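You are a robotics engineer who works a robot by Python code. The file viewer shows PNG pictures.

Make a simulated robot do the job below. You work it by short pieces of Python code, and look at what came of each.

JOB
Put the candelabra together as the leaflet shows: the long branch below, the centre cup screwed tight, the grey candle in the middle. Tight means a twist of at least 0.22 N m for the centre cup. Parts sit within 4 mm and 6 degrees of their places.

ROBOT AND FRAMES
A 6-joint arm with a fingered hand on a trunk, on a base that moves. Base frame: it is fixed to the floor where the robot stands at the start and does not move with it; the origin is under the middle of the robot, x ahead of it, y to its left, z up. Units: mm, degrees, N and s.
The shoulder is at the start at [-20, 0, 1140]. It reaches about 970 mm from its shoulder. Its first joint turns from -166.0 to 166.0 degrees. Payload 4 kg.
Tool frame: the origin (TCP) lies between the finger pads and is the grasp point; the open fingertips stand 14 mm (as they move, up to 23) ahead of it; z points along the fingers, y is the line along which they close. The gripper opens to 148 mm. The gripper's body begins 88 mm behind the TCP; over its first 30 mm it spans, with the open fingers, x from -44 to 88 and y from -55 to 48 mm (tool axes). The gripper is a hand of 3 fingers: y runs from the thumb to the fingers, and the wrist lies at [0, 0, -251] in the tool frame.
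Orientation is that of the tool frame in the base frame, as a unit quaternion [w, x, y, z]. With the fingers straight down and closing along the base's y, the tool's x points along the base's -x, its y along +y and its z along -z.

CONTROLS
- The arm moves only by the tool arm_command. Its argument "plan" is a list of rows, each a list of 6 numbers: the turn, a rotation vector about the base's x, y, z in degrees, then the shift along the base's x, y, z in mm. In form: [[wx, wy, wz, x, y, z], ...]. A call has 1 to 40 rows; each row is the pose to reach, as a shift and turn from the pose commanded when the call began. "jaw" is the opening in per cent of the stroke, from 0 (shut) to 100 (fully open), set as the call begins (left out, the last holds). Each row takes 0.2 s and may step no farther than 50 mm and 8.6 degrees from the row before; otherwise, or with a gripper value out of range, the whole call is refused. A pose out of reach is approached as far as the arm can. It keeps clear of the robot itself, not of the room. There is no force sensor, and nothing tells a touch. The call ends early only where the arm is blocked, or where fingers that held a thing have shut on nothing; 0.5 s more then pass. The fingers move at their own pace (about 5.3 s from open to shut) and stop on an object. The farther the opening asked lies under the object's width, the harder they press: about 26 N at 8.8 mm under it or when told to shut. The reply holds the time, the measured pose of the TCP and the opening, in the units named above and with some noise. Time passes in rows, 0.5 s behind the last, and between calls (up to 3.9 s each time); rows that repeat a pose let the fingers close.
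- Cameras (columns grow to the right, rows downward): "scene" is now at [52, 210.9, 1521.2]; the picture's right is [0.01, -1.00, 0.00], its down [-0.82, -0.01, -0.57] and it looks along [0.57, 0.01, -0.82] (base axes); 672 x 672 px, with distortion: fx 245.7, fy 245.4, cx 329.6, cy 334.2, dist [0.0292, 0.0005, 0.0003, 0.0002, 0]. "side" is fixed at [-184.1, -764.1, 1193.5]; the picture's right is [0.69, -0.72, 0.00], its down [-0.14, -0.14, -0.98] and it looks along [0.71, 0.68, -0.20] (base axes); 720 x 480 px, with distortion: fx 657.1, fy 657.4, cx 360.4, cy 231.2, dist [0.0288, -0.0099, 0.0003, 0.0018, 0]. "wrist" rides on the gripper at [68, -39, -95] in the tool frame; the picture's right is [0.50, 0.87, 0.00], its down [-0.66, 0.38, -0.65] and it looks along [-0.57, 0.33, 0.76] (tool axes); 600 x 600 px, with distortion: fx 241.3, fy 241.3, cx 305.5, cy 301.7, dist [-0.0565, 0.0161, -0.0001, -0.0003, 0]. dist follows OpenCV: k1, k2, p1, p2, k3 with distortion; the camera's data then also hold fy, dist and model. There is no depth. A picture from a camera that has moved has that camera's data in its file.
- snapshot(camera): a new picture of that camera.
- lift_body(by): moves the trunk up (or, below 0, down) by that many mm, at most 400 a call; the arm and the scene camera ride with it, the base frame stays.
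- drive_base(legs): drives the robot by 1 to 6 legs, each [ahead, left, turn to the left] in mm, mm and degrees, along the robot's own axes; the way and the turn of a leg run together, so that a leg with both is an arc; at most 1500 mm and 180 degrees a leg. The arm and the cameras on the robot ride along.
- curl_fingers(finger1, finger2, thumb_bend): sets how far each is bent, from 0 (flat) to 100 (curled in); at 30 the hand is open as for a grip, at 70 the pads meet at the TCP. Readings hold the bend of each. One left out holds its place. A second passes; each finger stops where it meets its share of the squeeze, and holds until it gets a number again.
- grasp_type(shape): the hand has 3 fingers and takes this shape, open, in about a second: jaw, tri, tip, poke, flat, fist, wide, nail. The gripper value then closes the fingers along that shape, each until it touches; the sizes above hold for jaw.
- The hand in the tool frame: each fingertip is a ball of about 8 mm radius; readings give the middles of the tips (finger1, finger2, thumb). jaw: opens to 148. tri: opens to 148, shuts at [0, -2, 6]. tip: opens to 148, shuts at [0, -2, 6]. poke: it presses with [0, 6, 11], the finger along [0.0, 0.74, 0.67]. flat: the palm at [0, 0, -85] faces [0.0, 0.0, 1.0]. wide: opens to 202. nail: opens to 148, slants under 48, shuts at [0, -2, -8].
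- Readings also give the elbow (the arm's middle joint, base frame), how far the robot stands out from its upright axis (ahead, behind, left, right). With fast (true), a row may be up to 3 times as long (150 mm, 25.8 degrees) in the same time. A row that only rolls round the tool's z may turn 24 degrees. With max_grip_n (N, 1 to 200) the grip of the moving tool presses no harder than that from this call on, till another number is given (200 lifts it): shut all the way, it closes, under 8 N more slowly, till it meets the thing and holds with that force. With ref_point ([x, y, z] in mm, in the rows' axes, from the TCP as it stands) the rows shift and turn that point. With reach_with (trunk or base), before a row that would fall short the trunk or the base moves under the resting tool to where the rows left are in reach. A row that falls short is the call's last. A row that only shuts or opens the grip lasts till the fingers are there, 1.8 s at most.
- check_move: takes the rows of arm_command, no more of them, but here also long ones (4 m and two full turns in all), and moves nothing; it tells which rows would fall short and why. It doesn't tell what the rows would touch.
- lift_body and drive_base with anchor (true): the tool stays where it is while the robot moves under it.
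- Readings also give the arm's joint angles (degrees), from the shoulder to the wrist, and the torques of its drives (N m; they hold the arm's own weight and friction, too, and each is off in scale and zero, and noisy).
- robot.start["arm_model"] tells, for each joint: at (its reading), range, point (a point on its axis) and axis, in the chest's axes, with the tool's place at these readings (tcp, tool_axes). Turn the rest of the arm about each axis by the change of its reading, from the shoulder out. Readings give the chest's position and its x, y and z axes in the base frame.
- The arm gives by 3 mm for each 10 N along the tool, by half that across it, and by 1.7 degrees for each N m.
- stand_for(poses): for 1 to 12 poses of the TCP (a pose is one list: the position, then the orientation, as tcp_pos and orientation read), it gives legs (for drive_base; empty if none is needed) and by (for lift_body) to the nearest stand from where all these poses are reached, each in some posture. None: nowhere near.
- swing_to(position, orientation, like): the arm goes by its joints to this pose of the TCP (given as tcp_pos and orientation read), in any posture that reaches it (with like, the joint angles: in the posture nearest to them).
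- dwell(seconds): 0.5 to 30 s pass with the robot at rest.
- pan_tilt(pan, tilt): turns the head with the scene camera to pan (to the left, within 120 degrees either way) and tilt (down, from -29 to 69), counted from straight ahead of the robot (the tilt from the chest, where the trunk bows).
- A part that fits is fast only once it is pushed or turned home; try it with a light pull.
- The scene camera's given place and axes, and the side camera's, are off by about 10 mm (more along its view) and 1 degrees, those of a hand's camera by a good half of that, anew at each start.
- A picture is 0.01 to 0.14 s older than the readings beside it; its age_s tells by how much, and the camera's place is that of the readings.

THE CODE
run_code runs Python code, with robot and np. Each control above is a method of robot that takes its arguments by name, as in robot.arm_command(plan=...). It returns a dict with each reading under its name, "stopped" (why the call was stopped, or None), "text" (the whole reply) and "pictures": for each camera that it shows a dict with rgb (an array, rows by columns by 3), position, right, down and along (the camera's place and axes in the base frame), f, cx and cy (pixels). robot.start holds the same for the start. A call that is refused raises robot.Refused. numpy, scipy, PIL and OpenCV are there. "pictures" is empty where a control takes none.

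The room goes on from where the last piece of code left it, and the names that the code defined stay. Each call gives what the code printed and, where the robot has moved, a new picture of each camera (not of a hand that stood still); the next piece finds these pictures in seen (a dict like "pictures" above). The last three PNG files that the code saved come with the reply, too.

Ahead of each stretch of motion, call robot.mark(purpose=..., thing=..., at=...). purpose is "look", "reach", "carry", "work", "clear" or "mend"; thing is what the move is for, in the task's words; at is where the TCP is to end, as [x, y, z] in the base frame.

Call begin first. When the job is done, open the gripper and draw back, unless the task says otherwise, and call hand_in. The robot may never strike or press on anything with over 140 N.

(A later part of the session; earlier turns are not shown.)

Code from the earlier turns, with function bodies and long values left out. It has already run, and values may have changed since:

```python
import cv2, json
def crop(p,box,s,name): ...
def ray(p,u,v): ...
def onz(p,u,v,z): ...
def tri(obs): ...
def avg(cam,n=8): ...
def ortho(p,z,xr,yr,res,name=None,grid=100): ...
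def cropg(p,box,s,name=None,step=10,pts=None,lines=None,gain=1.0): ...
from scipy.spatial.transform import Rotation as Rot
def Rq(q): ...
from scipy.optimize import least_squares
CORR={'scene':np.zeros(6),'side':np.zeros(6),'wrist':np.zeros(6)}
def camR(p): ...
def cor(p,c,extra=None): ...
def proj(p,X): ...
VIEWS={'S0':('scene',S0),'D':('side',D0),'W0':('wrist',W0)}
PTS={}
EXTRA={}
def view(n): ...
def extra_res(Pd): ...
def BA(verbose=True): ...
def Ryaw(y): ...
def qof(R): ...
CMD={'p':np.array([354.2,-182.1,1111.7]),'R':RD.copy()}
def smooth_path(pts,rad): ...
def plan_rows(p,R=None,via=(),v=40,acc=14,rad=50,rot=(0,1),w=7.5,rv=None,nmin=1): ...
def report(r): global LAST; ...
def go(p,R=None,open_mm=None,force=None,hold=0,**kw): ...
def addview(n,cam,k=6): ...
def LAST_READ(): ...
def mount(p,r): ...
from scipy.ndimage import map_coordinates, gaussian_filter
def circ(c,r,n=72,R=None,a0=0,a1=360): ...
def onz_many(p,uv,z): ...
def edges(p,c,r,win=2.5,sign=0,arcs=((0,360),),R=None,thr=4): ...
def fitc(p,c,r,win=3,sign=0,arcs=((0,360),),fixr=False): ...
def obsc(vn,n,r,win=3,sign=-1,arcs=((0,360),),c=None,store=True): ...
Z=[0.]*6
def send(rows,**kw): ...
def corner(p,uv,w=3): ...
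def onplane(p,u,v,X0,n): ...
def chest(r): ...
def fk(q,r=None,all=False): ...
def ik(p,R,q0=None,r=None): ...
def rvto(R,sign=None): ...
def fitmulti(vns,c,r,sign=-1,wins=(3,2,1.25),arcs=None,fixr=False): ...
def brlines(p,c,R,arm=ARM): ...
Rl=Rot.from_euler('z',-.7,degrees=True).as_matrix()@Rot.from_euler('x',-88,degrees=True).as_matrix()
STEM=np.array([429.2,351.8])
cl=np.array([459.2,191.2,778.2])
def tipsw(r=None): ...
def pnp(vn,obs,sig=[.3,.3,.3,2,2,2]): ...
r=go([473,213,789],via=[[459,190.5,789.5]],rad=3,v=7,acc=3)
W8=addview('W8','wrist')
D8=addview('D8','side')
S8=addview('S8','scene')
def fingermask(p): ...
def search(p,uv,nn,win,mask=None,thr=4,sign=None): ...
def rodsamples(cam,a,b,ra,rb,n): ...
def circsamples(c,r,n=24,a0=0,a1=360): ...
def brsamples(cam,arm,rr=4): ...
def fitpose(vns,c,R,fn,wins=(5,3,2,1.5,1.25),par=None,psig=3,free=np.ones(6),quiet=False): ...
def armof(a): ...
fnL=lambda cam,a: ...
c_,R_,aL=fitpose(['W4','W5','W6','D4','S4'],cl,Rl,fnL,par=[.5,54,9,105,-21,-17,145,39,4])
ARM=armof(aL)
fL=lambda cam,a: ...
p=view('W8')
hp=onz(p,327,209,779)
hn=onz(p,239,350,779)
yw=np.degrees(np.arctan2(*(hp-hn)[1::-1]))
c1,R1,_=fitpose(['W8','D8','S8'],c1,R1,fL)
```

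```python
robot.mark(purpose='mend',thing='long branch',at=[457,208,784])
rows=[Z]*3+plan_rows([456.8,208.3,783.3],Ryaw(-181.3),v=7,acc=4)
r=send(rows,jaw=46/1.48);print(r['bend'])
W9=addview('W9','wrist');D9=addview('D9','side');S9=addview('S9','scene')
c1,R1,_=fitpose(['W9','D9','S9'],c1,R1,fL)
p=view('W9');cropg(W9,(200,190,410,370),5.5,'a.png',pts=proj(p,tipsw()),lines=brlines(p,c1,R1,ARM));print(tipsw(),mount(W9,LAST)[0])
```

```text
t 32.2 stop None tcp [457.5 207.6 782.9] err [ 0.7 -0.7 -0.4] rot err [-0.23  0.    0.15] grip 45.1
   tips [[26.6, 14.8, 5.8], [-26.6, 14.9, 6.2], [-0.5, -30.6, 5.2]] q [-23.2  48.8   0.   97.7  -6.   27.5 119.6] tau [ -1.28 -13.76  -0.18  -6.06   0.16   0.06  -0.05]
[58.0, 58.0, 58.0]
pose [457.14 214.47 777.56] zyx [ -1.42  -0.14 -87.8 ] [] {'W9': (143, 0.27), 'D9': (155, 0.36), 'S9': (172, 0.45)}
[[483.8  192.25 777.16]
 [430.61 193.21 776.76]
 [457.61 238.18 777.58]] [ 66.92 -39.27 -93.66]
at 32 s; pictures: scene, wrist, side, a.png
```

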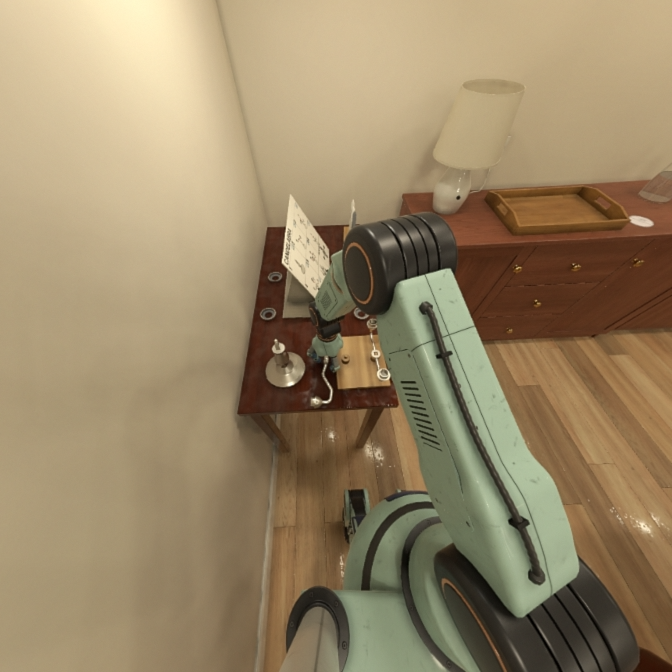

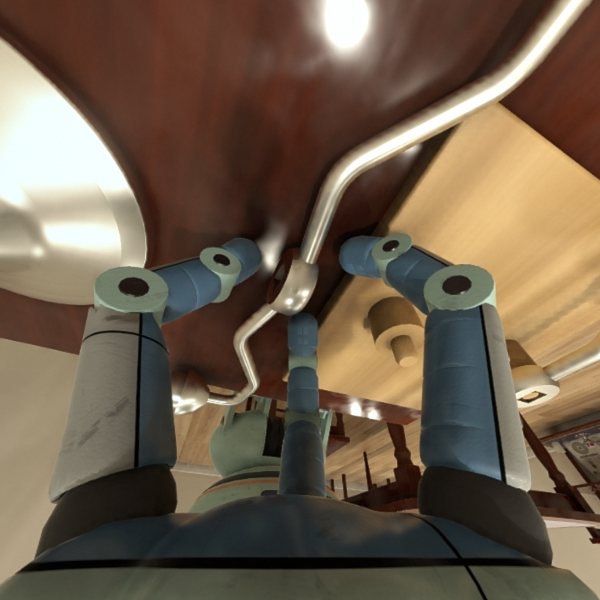

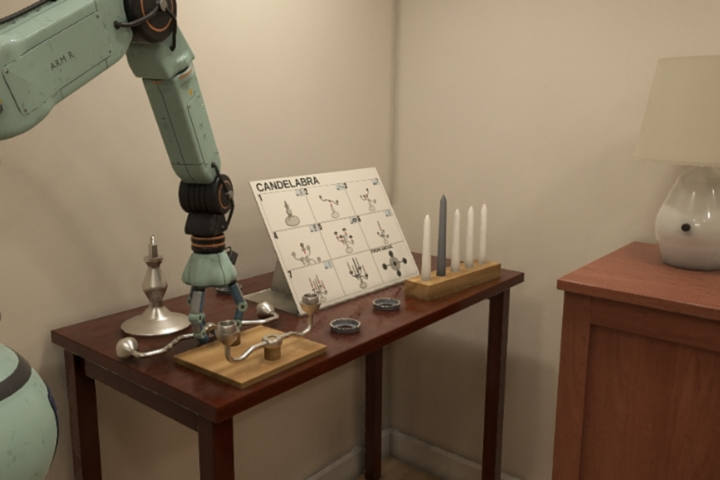

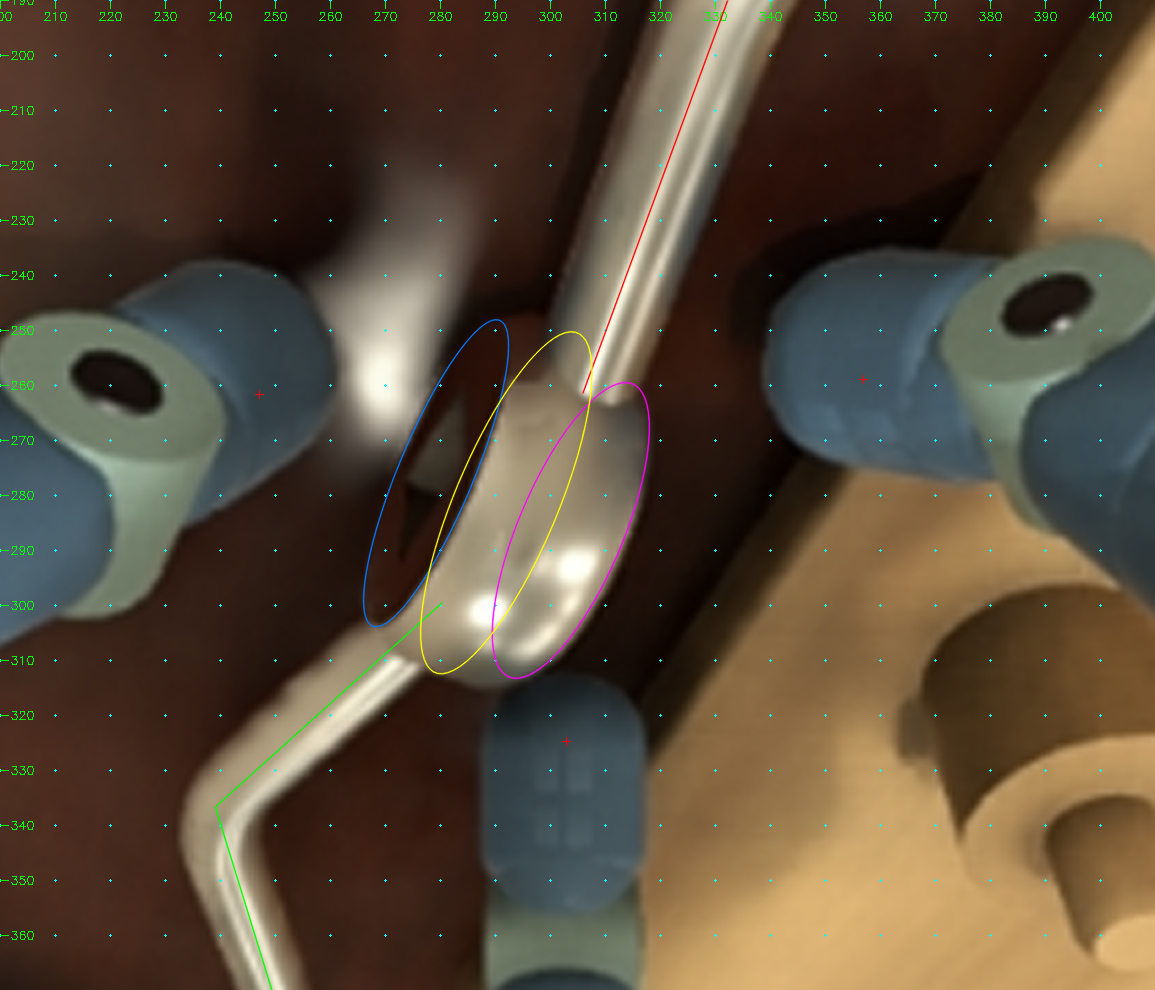

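```python
r=send([Z],jaw=12.5/1.48,max_grip_n=16);print(r['bend'])
def lookb(n,c,R,f=None,box=(200,190,410,370),s=5.5,arm=None):
    addview('W'+n,'wrist');addview('D'+n,'side');addview('S'+n,'scene')
    c,R,_=fitpose(['W'+n,'D'+n,'S'+n],c,R,f or fL)
    Rt=Rq(LAST['orientation']);print('in tool',Rt.T@(c-LAST['tcp_pos']),(Rt.T@R).round(3).tolist())
    print('tips in branch',((tipsw()-c)@R).round(1).tolist())
    p=view('W'+n);cropg(VIEWS['W'+n][1],box,s,'a.png',pts=proj(p,tipsw()),lines=brlines(p,c,R,ARM if arm is None else arm));return c,R
c1,R1=lookb('10',c1,R1)
```

```text
t 33.5 stop None tcp [457.4 207.5 782.8] err [ 0.6 -0.8 -0.5] rot err [-0.11  0.    0.15] grip 17.0
   tips [[10.2, 7.7, 4.6], [-10.0, 7.2, 4.3], [-0.4, -15.8, 5.4]] q [-23.2  48.9   0.   97.7  -5.8  27.6 119.5] tau [ -0.95 -14.52  -0.06  -6.42   0.08   0.02  -0.05]
[69.0, 69.0, 65.0]
pose [457.33 214.16 777.63] zyx [ -1.44  -0.11 -87.75] [] {'W10': (113, 0.37), 'D10': (167, 0.27), 'S10': (167, 0.45)}
in tool [-0.2  -6.67  5.16] [[1.0, 0.002, 0.005], [0.005, -0.041, -0.999], [-0.002, 0.999, -0.041]]
tips in branch [[10.5, -1.1, -14.3], [-9.7, -1.4, -13.9], [-0.2, 0.6, 9.1]]
at 34 s; pictures: scene, wrist, side, a.png
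```

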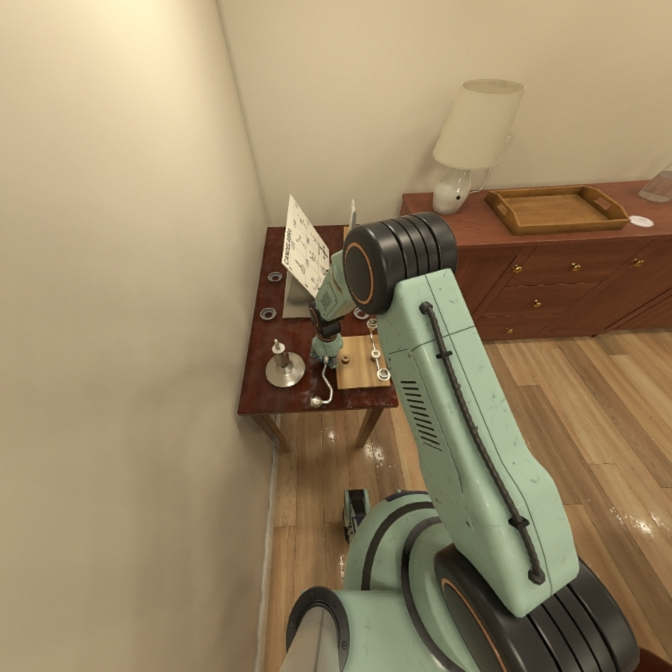

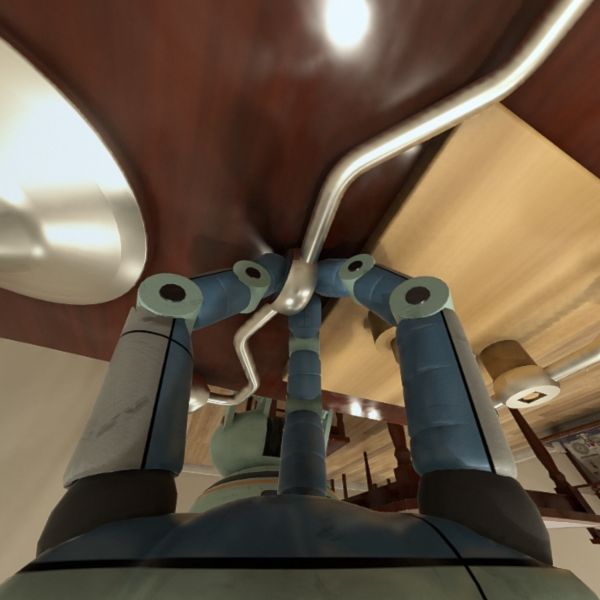

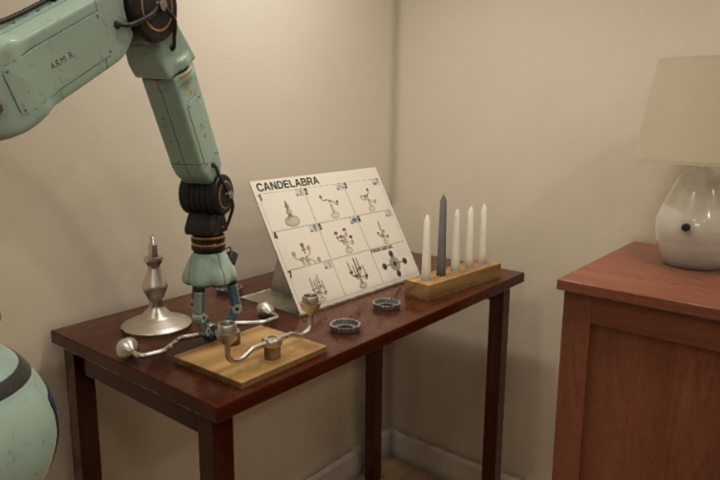

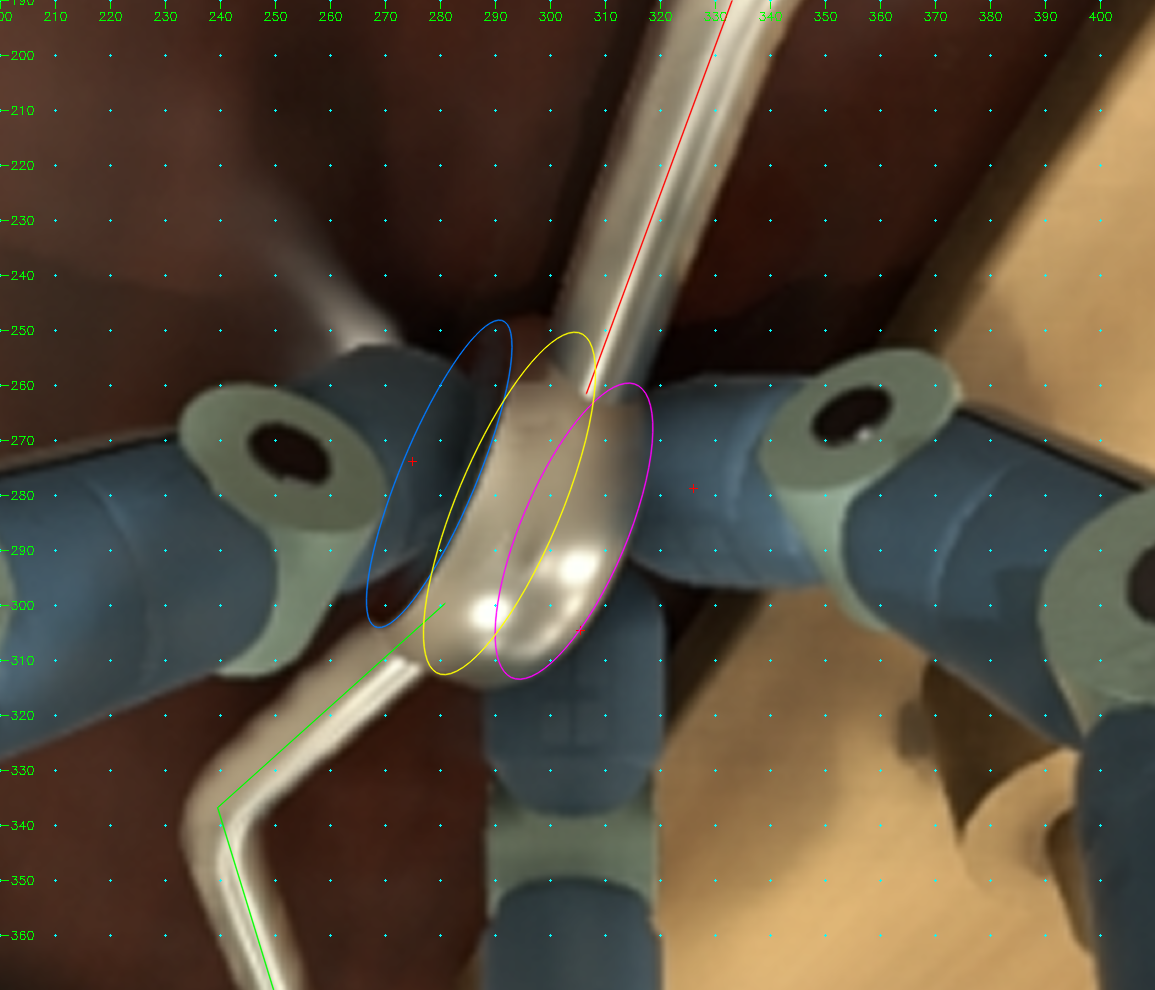

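```python
robot.mark(purpose='carry',thing='long branch',at=[457,208,803])
def pred(c,R,p0,R0):
    dR=CMD['R']@R0.T;return CMD['p']+dR@(c-p0),dR@R
def gob(c,R,*a,**k):
    p0,R0_=CMD['p'].copy(),CMD['R'].copy();go(*a,**k);return pred(c,R,p0,R0_)
c1,R1=gob(c1,R1,CMD['p']+[0,0,20],v=7,acc=3)
c1,R1=lookb('11',c1,R1)
```

```text
t 35.0 stop None tcp [457.5 207.8 803. ] err [ 0.7 -0.5 -0.3] rot err [-0.23  0.    0.15] grip 14.6
   tips [[7.5, 5.9, 4.1], [-7.8, 6.3, 4.1], [-0.2, -16.5, 6.7]] q [-23.3  46.4   0.   98.3  -5.7  29.4 119.3] tau [ -1.59 -15.29   0.18  -8.23   0.16   0.04   0.01]
pose [458.2  213.62 797.03] zyx [ -1.74  -0.05 -88.01] [] {'W11': (115, 0.46), 'D11': (155, 0.33), 'S11': (150, 0.2)}
in tool [ 0.58 -5.86  5.94] [[1.0, 0.001, 0.01], [0.01, -0.039, -0.999], [-0.001, 0.999, -0.039]]
tips in branch [[7.0, -2.3, -11.6], [-8.3, -2.3, -12.2], [-0.9, 1.2, 10.6]]
at 35 s; pictures: scene, wrist, side, a.png
```

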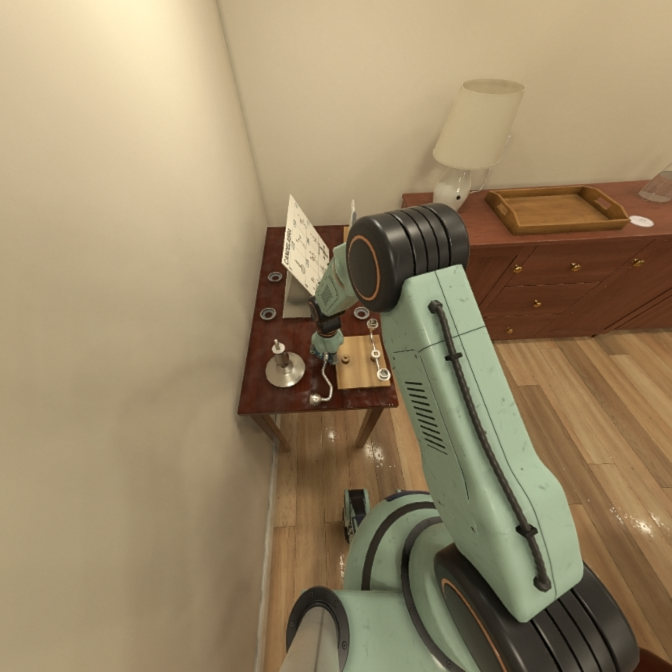

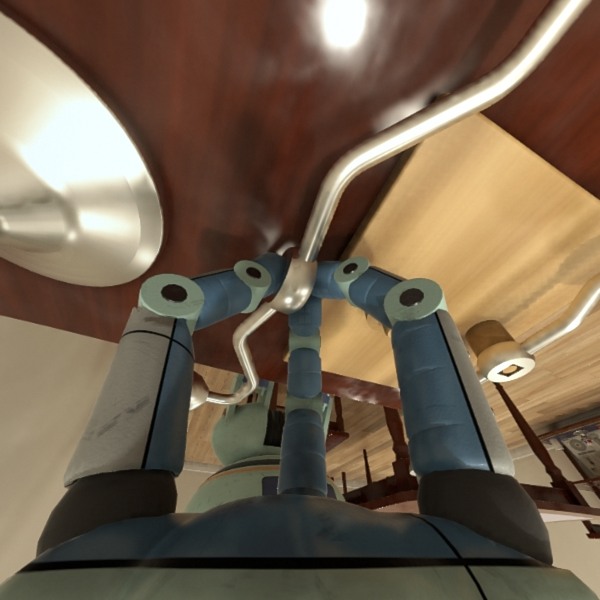

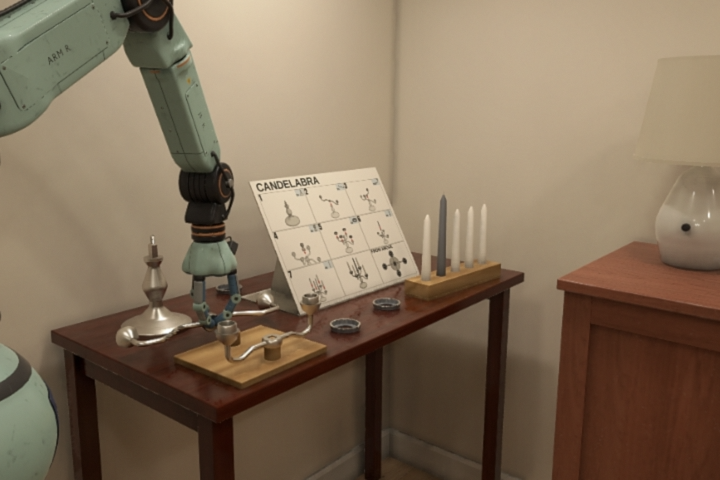

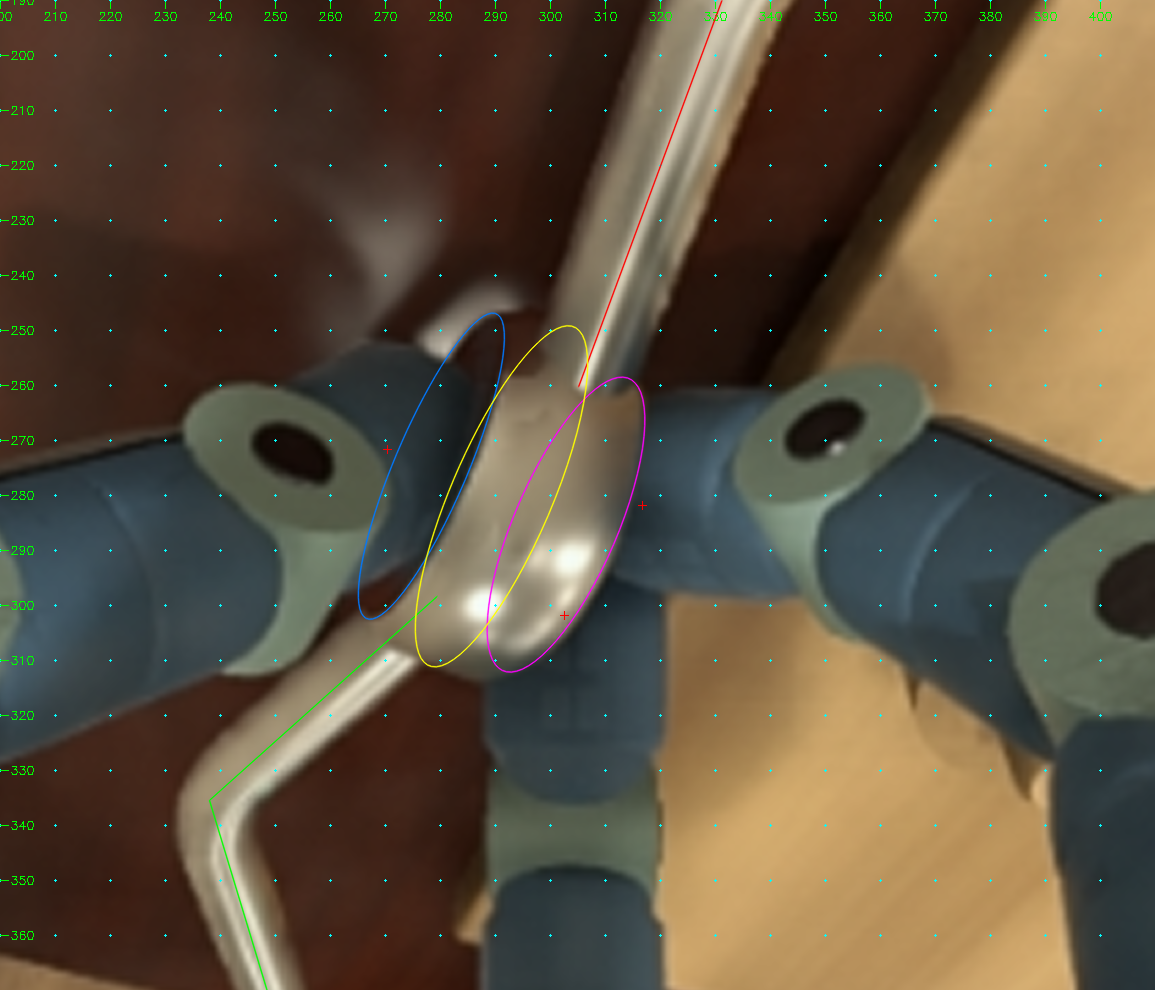

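```python
robot.mark(purpose='mend',thing='long branch',at=[457,208,803])
r=robot.curl_fingers(finger1=67,finger2=67,thumb_bend=71.5);report(r);print(r['bend'])
c1,R1=lookb('11',c1,R1)
```

```text
t 36.0 stop None tcp [457.6 207.8 803.1] err [ 0.8 -0.5 -0.2] rot err [-0.23  0.    0.15] grip 13.7
   tips [[14.1, 10.5, 3.1], [-14.0, 9.0, 2.6], [-0.2, -13.9, 8.4]] q [-23.3  46.4   0.   98.3  -5.7  29.4 119.3] tau [ -1.53 -15.12   0.    -7.31   0.15   0.05   0.04]
[66.0, 66.0, 70.0]
pose [457.45 212.51 795.06] zyx [ -0.59  -0.09 -90.53] [] {'W11': (62, 0.47), 'D11': (130, 0.33), 'S11': (148, 0.32)}
in tool [-0.24 -4.74  8.02] [[1.0, 0.002, -0.01], [-0.01, 0.005, -1.0], [-0.002, 1.0, 0.005]]
tips in branch [[14.2, -4.8, -15.4], [-13.9, -5.4, -13.6], [0.1, 0.3, 9.2]]
at 36 s; pictures: scene, wrist, side, a.png
```

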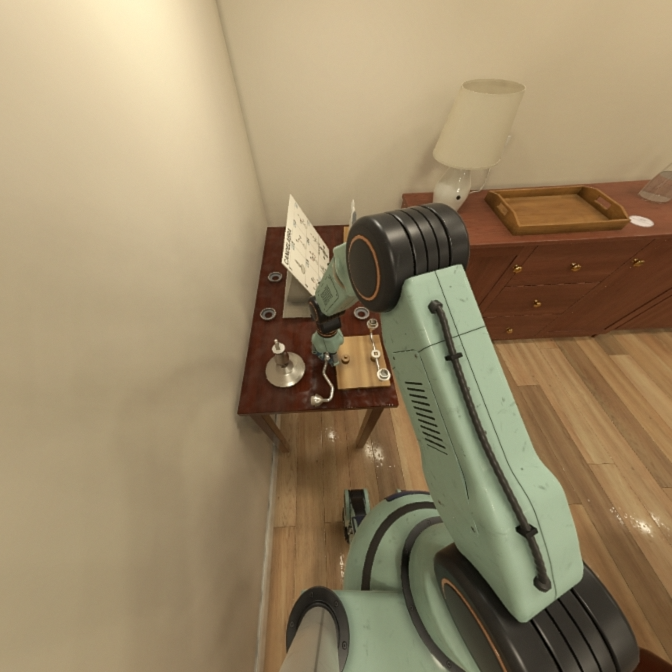

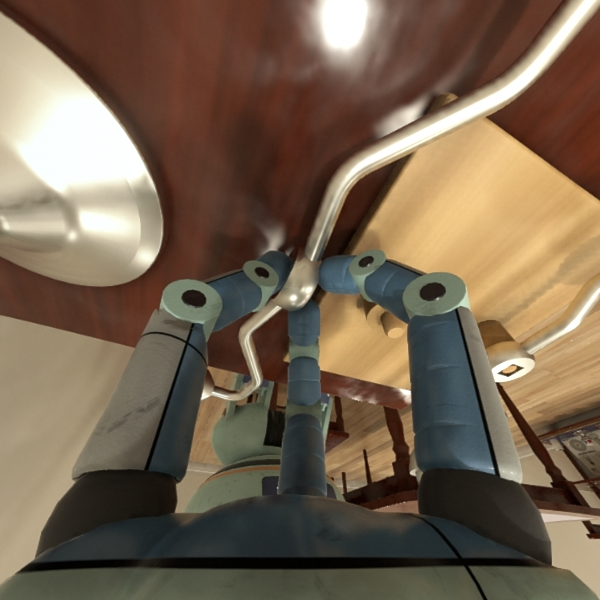

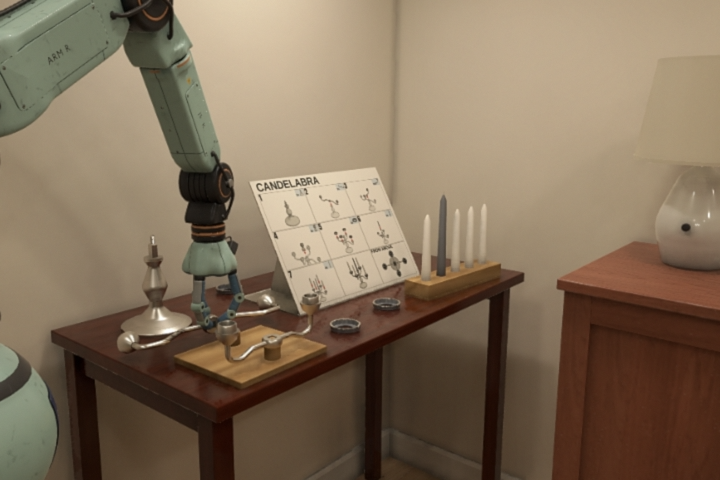

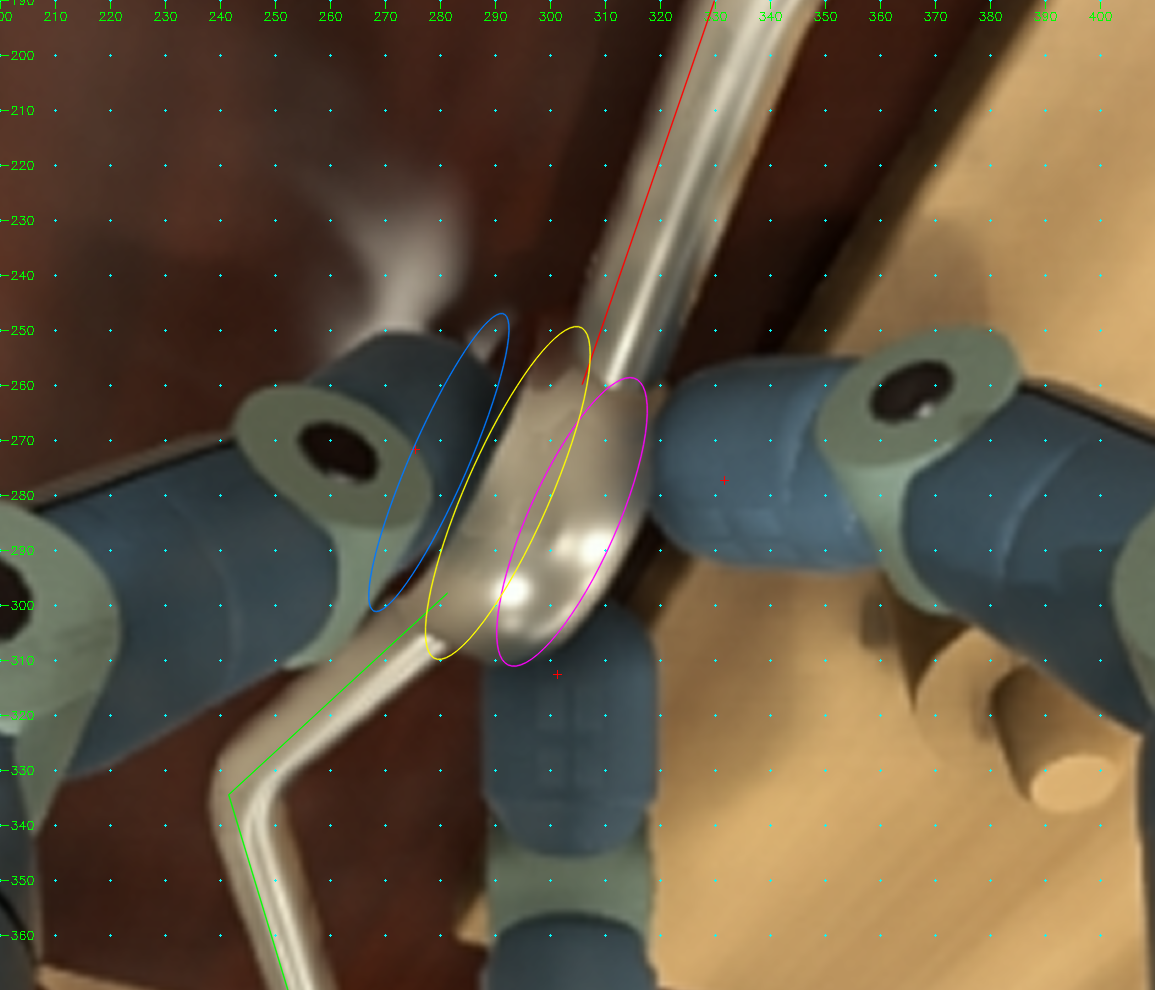

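```python
def score(vns,c,R,fn):
    s=0
    for v in vns:
        p=view(v);cam=R.T@(p['position']-c);X,T=fn(cam,None);uv=proj(p,c+X@R.T);t=proj(p,c+(X+.2*T)@R.T)-uv;t/=np.linalg.norm(t,axis=1)[:,None]+1e-12;nn=np.c_[t[:,1],-t[:,0]]
        E,ok=search(p,uv,nn,2.5,fingermask(p),thr=6);s+=np.exp(-(np.linalg.norm(E-uv,axis=1)[ok]/.8)**2).sum()
    return s
def robust_pose(vns,c,R,fn,n=10,sc=2,sr=(6,1.5,1.5),**k):
    rng=np.random.default_rng(0);best=None
    for i in range(n):
        c0=c+(rng.normal(0,sc,3) if i else 0);R0_=R@Rot.from_rotvec(rng.normal(0,1,3)*sr*(i>0),degrees=True).as_matrix()
        try:c2,R2,_=fitpose(vns,c0,R0_,fn,wins=(8,5,3,2,1.5,1.25),quiet=True,**k)
        except Exception as e:continue
        s=score(vns,c2,R2,fn)
        if best is None or s>best[0]:best=(s,c2,R2)
    print('score %.0f'%best[0],best[1],'zyx',Rot.from_matrix(best[2]).as_euler('ZYX',degrees=True));return best[1:]
def lookb(n,c,R,f=None,box=(200,190,410,370),s=5.5,arm=None,cams='WDS',N=8):
    addview('W'+n,'wrist');addview('D'+n,'side');addview('S'+n,'scene')
    c,R=robust_pose([k+n for k in cams],c,R,f or fL,N)
    Rt=Rq(LAST['orientation']);print('in tool',Rt.T@(c-LAST['tcp_pos']),(Rt.T@R).round(3).tolist())
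    print('tips in branch',((tipsw()-c)@R).round(1).tolist())
    p=view('W'+n);cropg(VIEWS['W'+n][1],box,s,'a.png',pts=proj(p,tipsw()),lines=brlines(p,c,R,ARM if arm is None else arm));return c,R
c1,R1=lookb('11',c1,R1@Rot.from_euler('x',-6,degrees=True).as_matrix(),box=(170,100,500,420),s=3.5)
cropg(VIEWS['D11'][1],(100,265,340,385),5.5,'b.png',lines=brlines(view('D11'),c1,R1,ARM))
```

```text
score 274 [458.01 210.55 793.76] zyx [ -1.7   -1.16 -92.5 ]
in tool [ 0.35 -2.79  9.33] [[1.0, 0.02, 0.011], [0.01, 0.04, -0.999], [-0.02, 0.999, 0.04]]
tips in branch [[14.0, -5.4, -13.4], [-14.1, -6.5, -12.2], [-0.6, -1.4, 11.1]]
at 36 s; pictures: a.png, b.png
```

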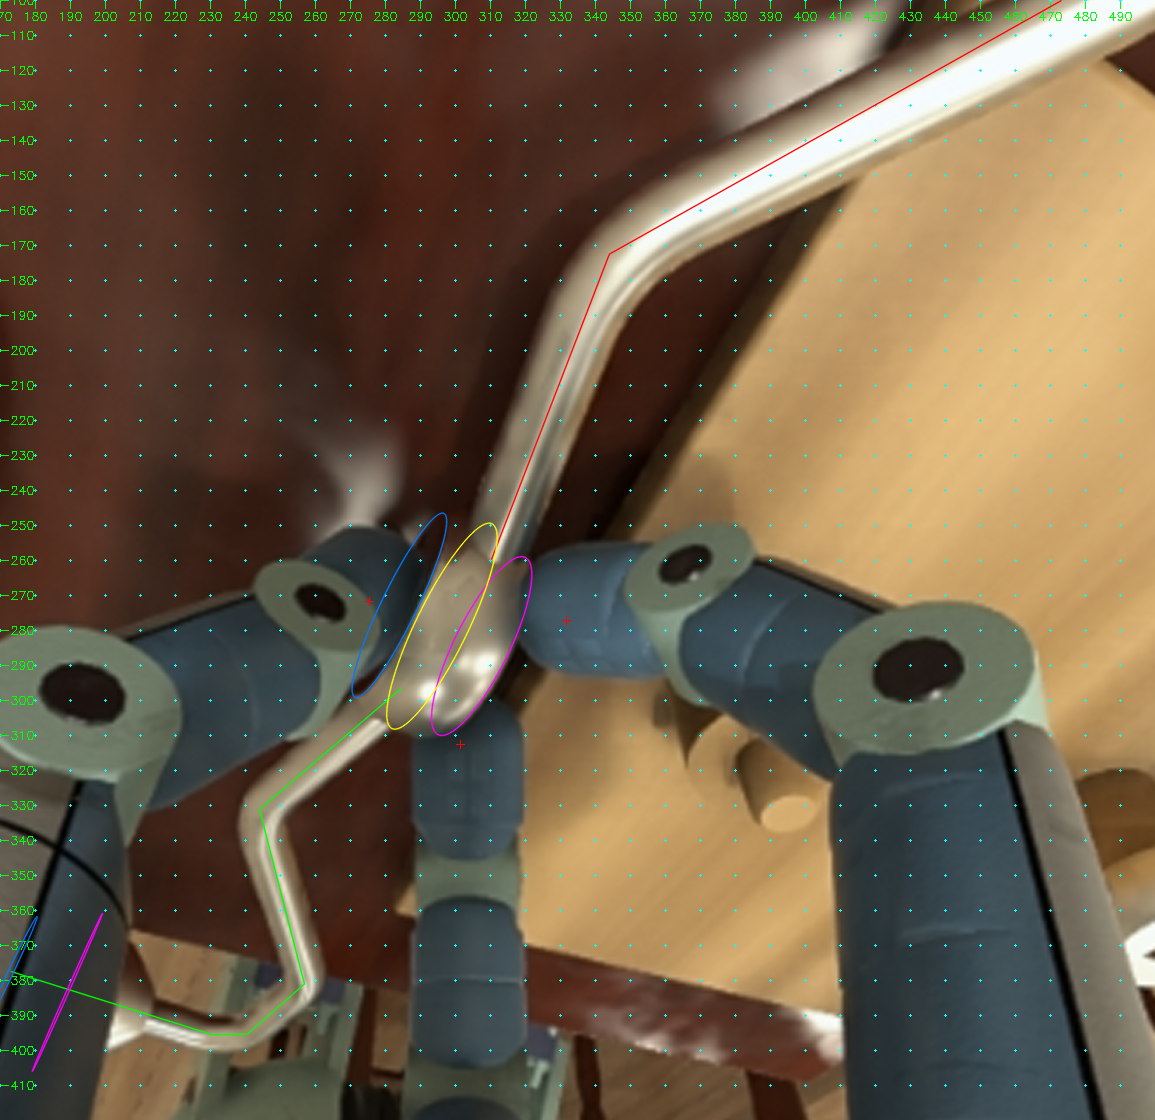

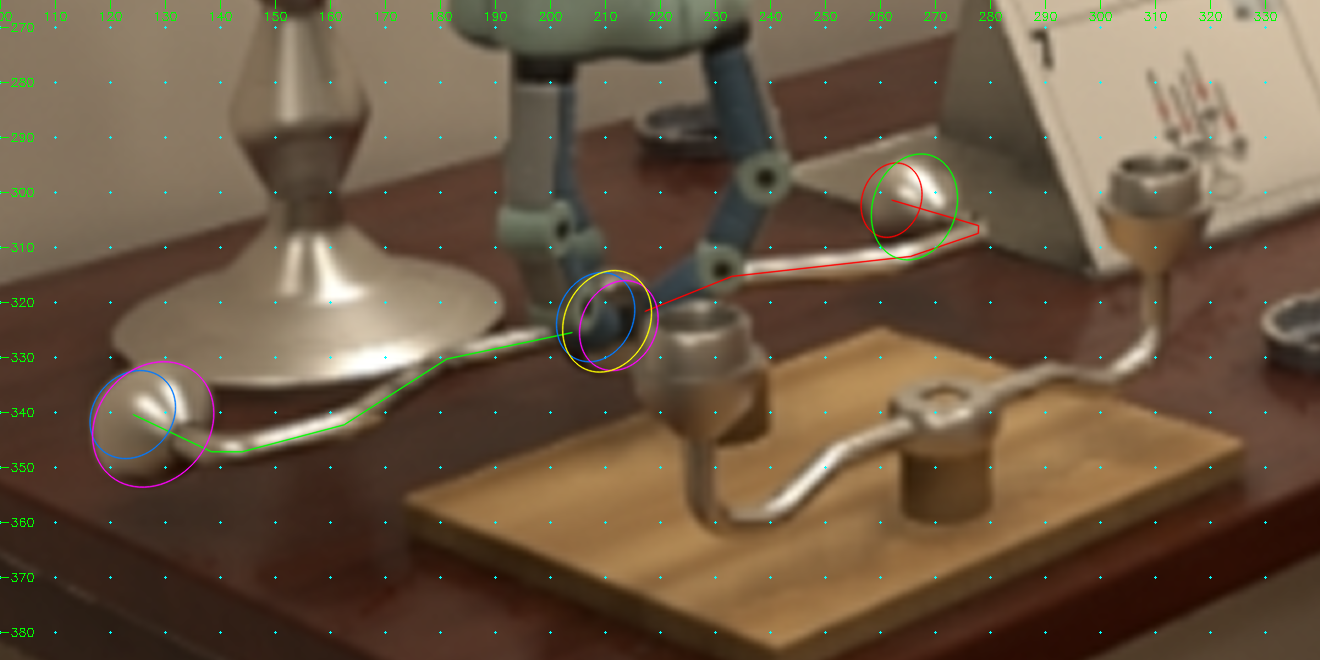

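```python
def Rz(a): return Rot.from_euler('z',a,degrees=True).as_matrix()
def tool_for(c,R,ct,Rt):
    dR=Rt@R.T;return np.array(ct)+dR@(CMD['p']-c),dR@CMD['R']
YAW=4.9;ex=Rz(YAW)[:,0];ey=Rz(YAW)[:,1]
pt,Rt=tool_for(c1,R1,np.r_[STEM,968]-65*ey,Rz(YAW));print(pt,Rt)
rows=plan_rows(pt,Rt,via=[CMD['p']+[0,0,110]],rad=90,w=5.5,rot=(0.1,1),v=14,acc=5)
print(len(rows),robot.check_move(plan=rows)['text'])
def jcheck(rows,every=3):
    q=np.array(LAST['joint angles'])
    for i,rw in enumerate(rows):
        q,e=ik(CMD['p']+rw[3:],Rot.from_rotvec(rw[:3],degrees=True).as_matrix()@CMD['R'],q)
        if i%every==0 or i==len(rows)-1:
            J=fk(q,all=True)[2];print(i,(CMD['p']+rw[3:]).round(),q.round(),round(e,1),'elbow',J[3].round(),'wrist',J[5].round())
jcheck(rows)
robot.mark(purpose='carry',thing='long branch',at=[429,343,915])
p0,R0_=CMD['p'].copy(),CMD['R'].copy();send(rows);c1,R1=pred(c1,R1,p0,R0_)
c1,R1=lookb('12',c1,R1,box=(170,100,500,420),s=3.5)
cropg(VIEWS['D12'][1],(50,150,330,340),5,'b.png',lines=brlines(view('D12'),c1,R1,ARM))
```

```text
[434.62 277.54 965.31] [[ 0.99  0.   -0.11]
 [ 0.11  0.04  0.99]
 [ 0.01 -1.    0.04]]
22 every row is in reach
fingertips at the last pose, as now bent (base frame): [[449.0, 282.0, 955.0], [421.0, 279.0, 956.0], [434.0, 285.0, 979.0]]
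0 [457. 208. 805.] [-23.  46.   0.  99.  -5.  29. 119.] 0.0 elbow [ 278.  117. 1340.] wrist [ 457.  208. 1056.]
3 [457. 208. 829.] [-22.  42.   0. 101.   3.  29. 110.] 0.0 elbow [ 269.  104. 1359.] wrist [ 457.  191. 1079.]
6 [456. 211. 858.] [-15.  39.   0. 105.  37.  31.  72.] 0.0 elbow [ 266.   67. 1376.] wrist [ 460.  126. 1094.]
9 [454. 218. 886.] [ -8.  38.   0. 107.  59.  41.  47.] 0.0 elbow [ 271.   39. 1377.] wrist [ 462.   71. 1089.]
12 [450. 229. 912.] [ -4.  41.   0. 107.  71.  56.  33.] 0.0 elbow [ 283.   19. 1364.] wrist [ 464.   33. 1067.]
15 [445. 245. 935.] [ -2.  46.   0. 106.  78.  70.  24.] 0.0 elbow [ 301.    9. 1338.] wrist [ 464.   14. 1031.]
18 [439. 265. 955.] [ -2.  52.   0. 104.  84.  85.  18.] 0.0 elbow [ 321.   11. 1301.] wrist [462.  17. 984.]
21 [435. 278. 965.] [ -3.  56.   0. 102.  88.  93.  15.] 0.0 elbow [ 331.   19. 1277.] wrist [461.  28. 954.]
t 40.9 stop None tcp [435.4 277.9 964.8] err [ 0.78  0.36 -0.51] rot err [ 0.08 -0.16 -0.05] grip 14.6
   tips [[14.5, 9.4, 4.2], [-13.4, 9.3, 5.4], [0.0, -15.4, 13.3]] q [ -3.2  56.3   0.  101.   87.8  92.8  15.4] tau [ -0.42 -15.58  -0.22  -5.75   1.     1.5   -0.02]
score 175 [432.31 288.26 966.39] zyx [ 7.7   1.17 -8.51]
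in tool [-1.98 -1.14 10.68] [[0.999, -0.034, 0.027], [0.033, 0.192, -0.981], [0.028, 0.981, 0.193]]
tips in branch [[16.6, -4.9, -11.1], [-11.2, -2.8, -11.6], [1.6, -0.2, 14.5]]
at 41 s; pictures: scene, wrist, side, a.png, b.png
```

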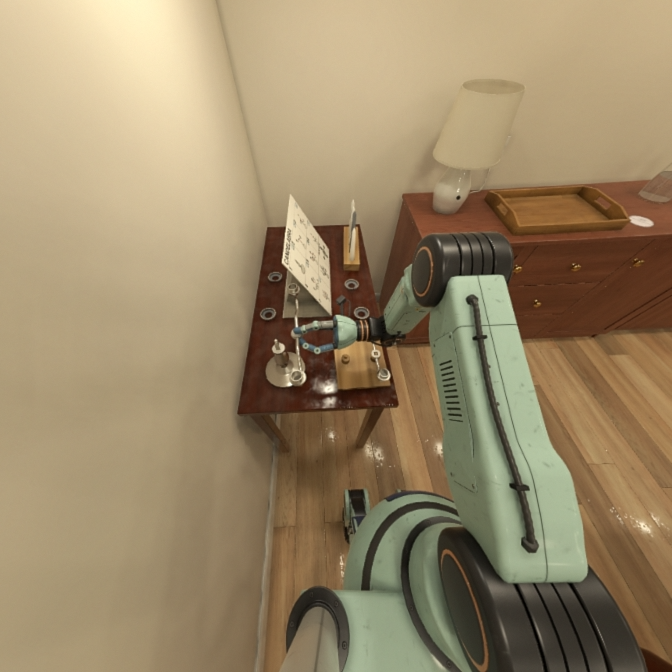

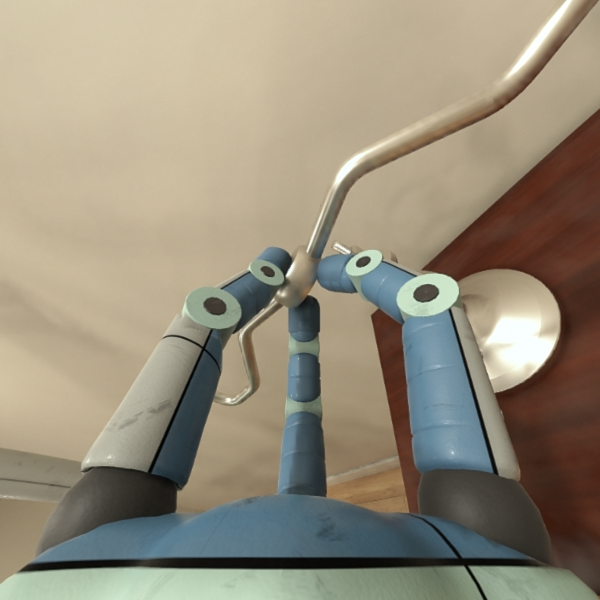

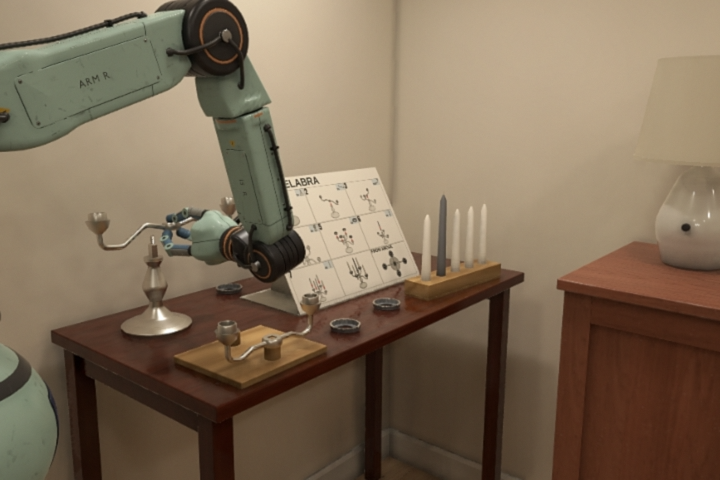

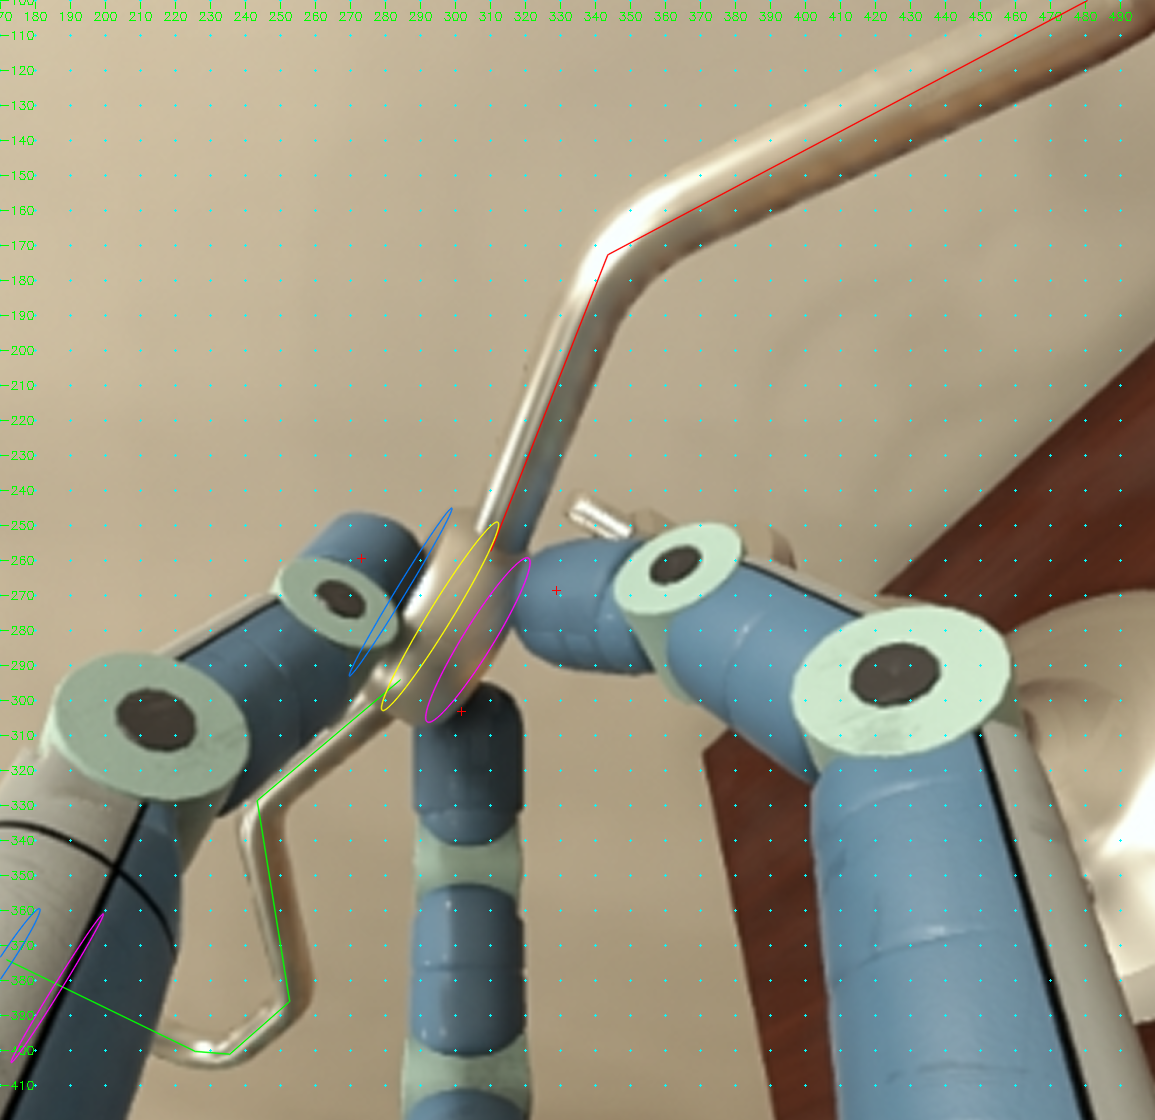

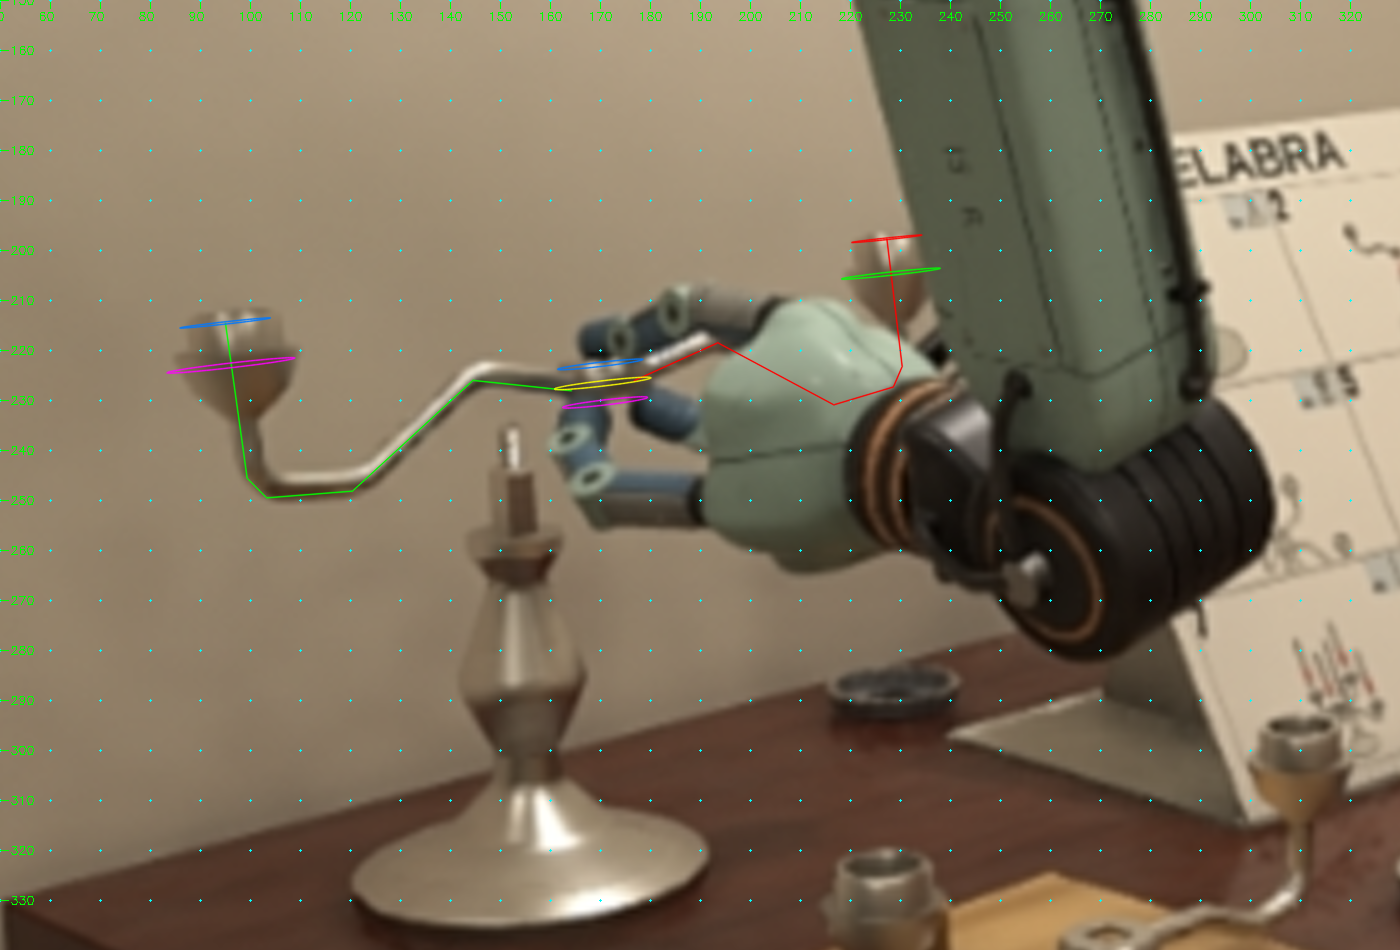

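```python
W12=addview('W12','wrist',12);D12=addview('D12','side',12);S12=addview('S12','scene',12)
def enh(p,lo,hi):
    q=dict(p);q['rgb']=np.clip((p['rgb'].astype(float)-lo)*255/(hi-lo),0,255).astype(np.uint8);return q
cropg(enh(W12,70,220),(205,215,375,415),6,'a.png',pts=proj(view('W12'),np.r_[STEM,940.3]))
cropg(enh(W12,70,220),(290,0,600,260),4,'b.png',step=20)
cropg(S12,(255,275,355,400),9,'c.png',lines=brlines(view('S12'),c1,R1,ARM))
```

```text
at 41 s; pictures: a.png, b.png, c.png
```

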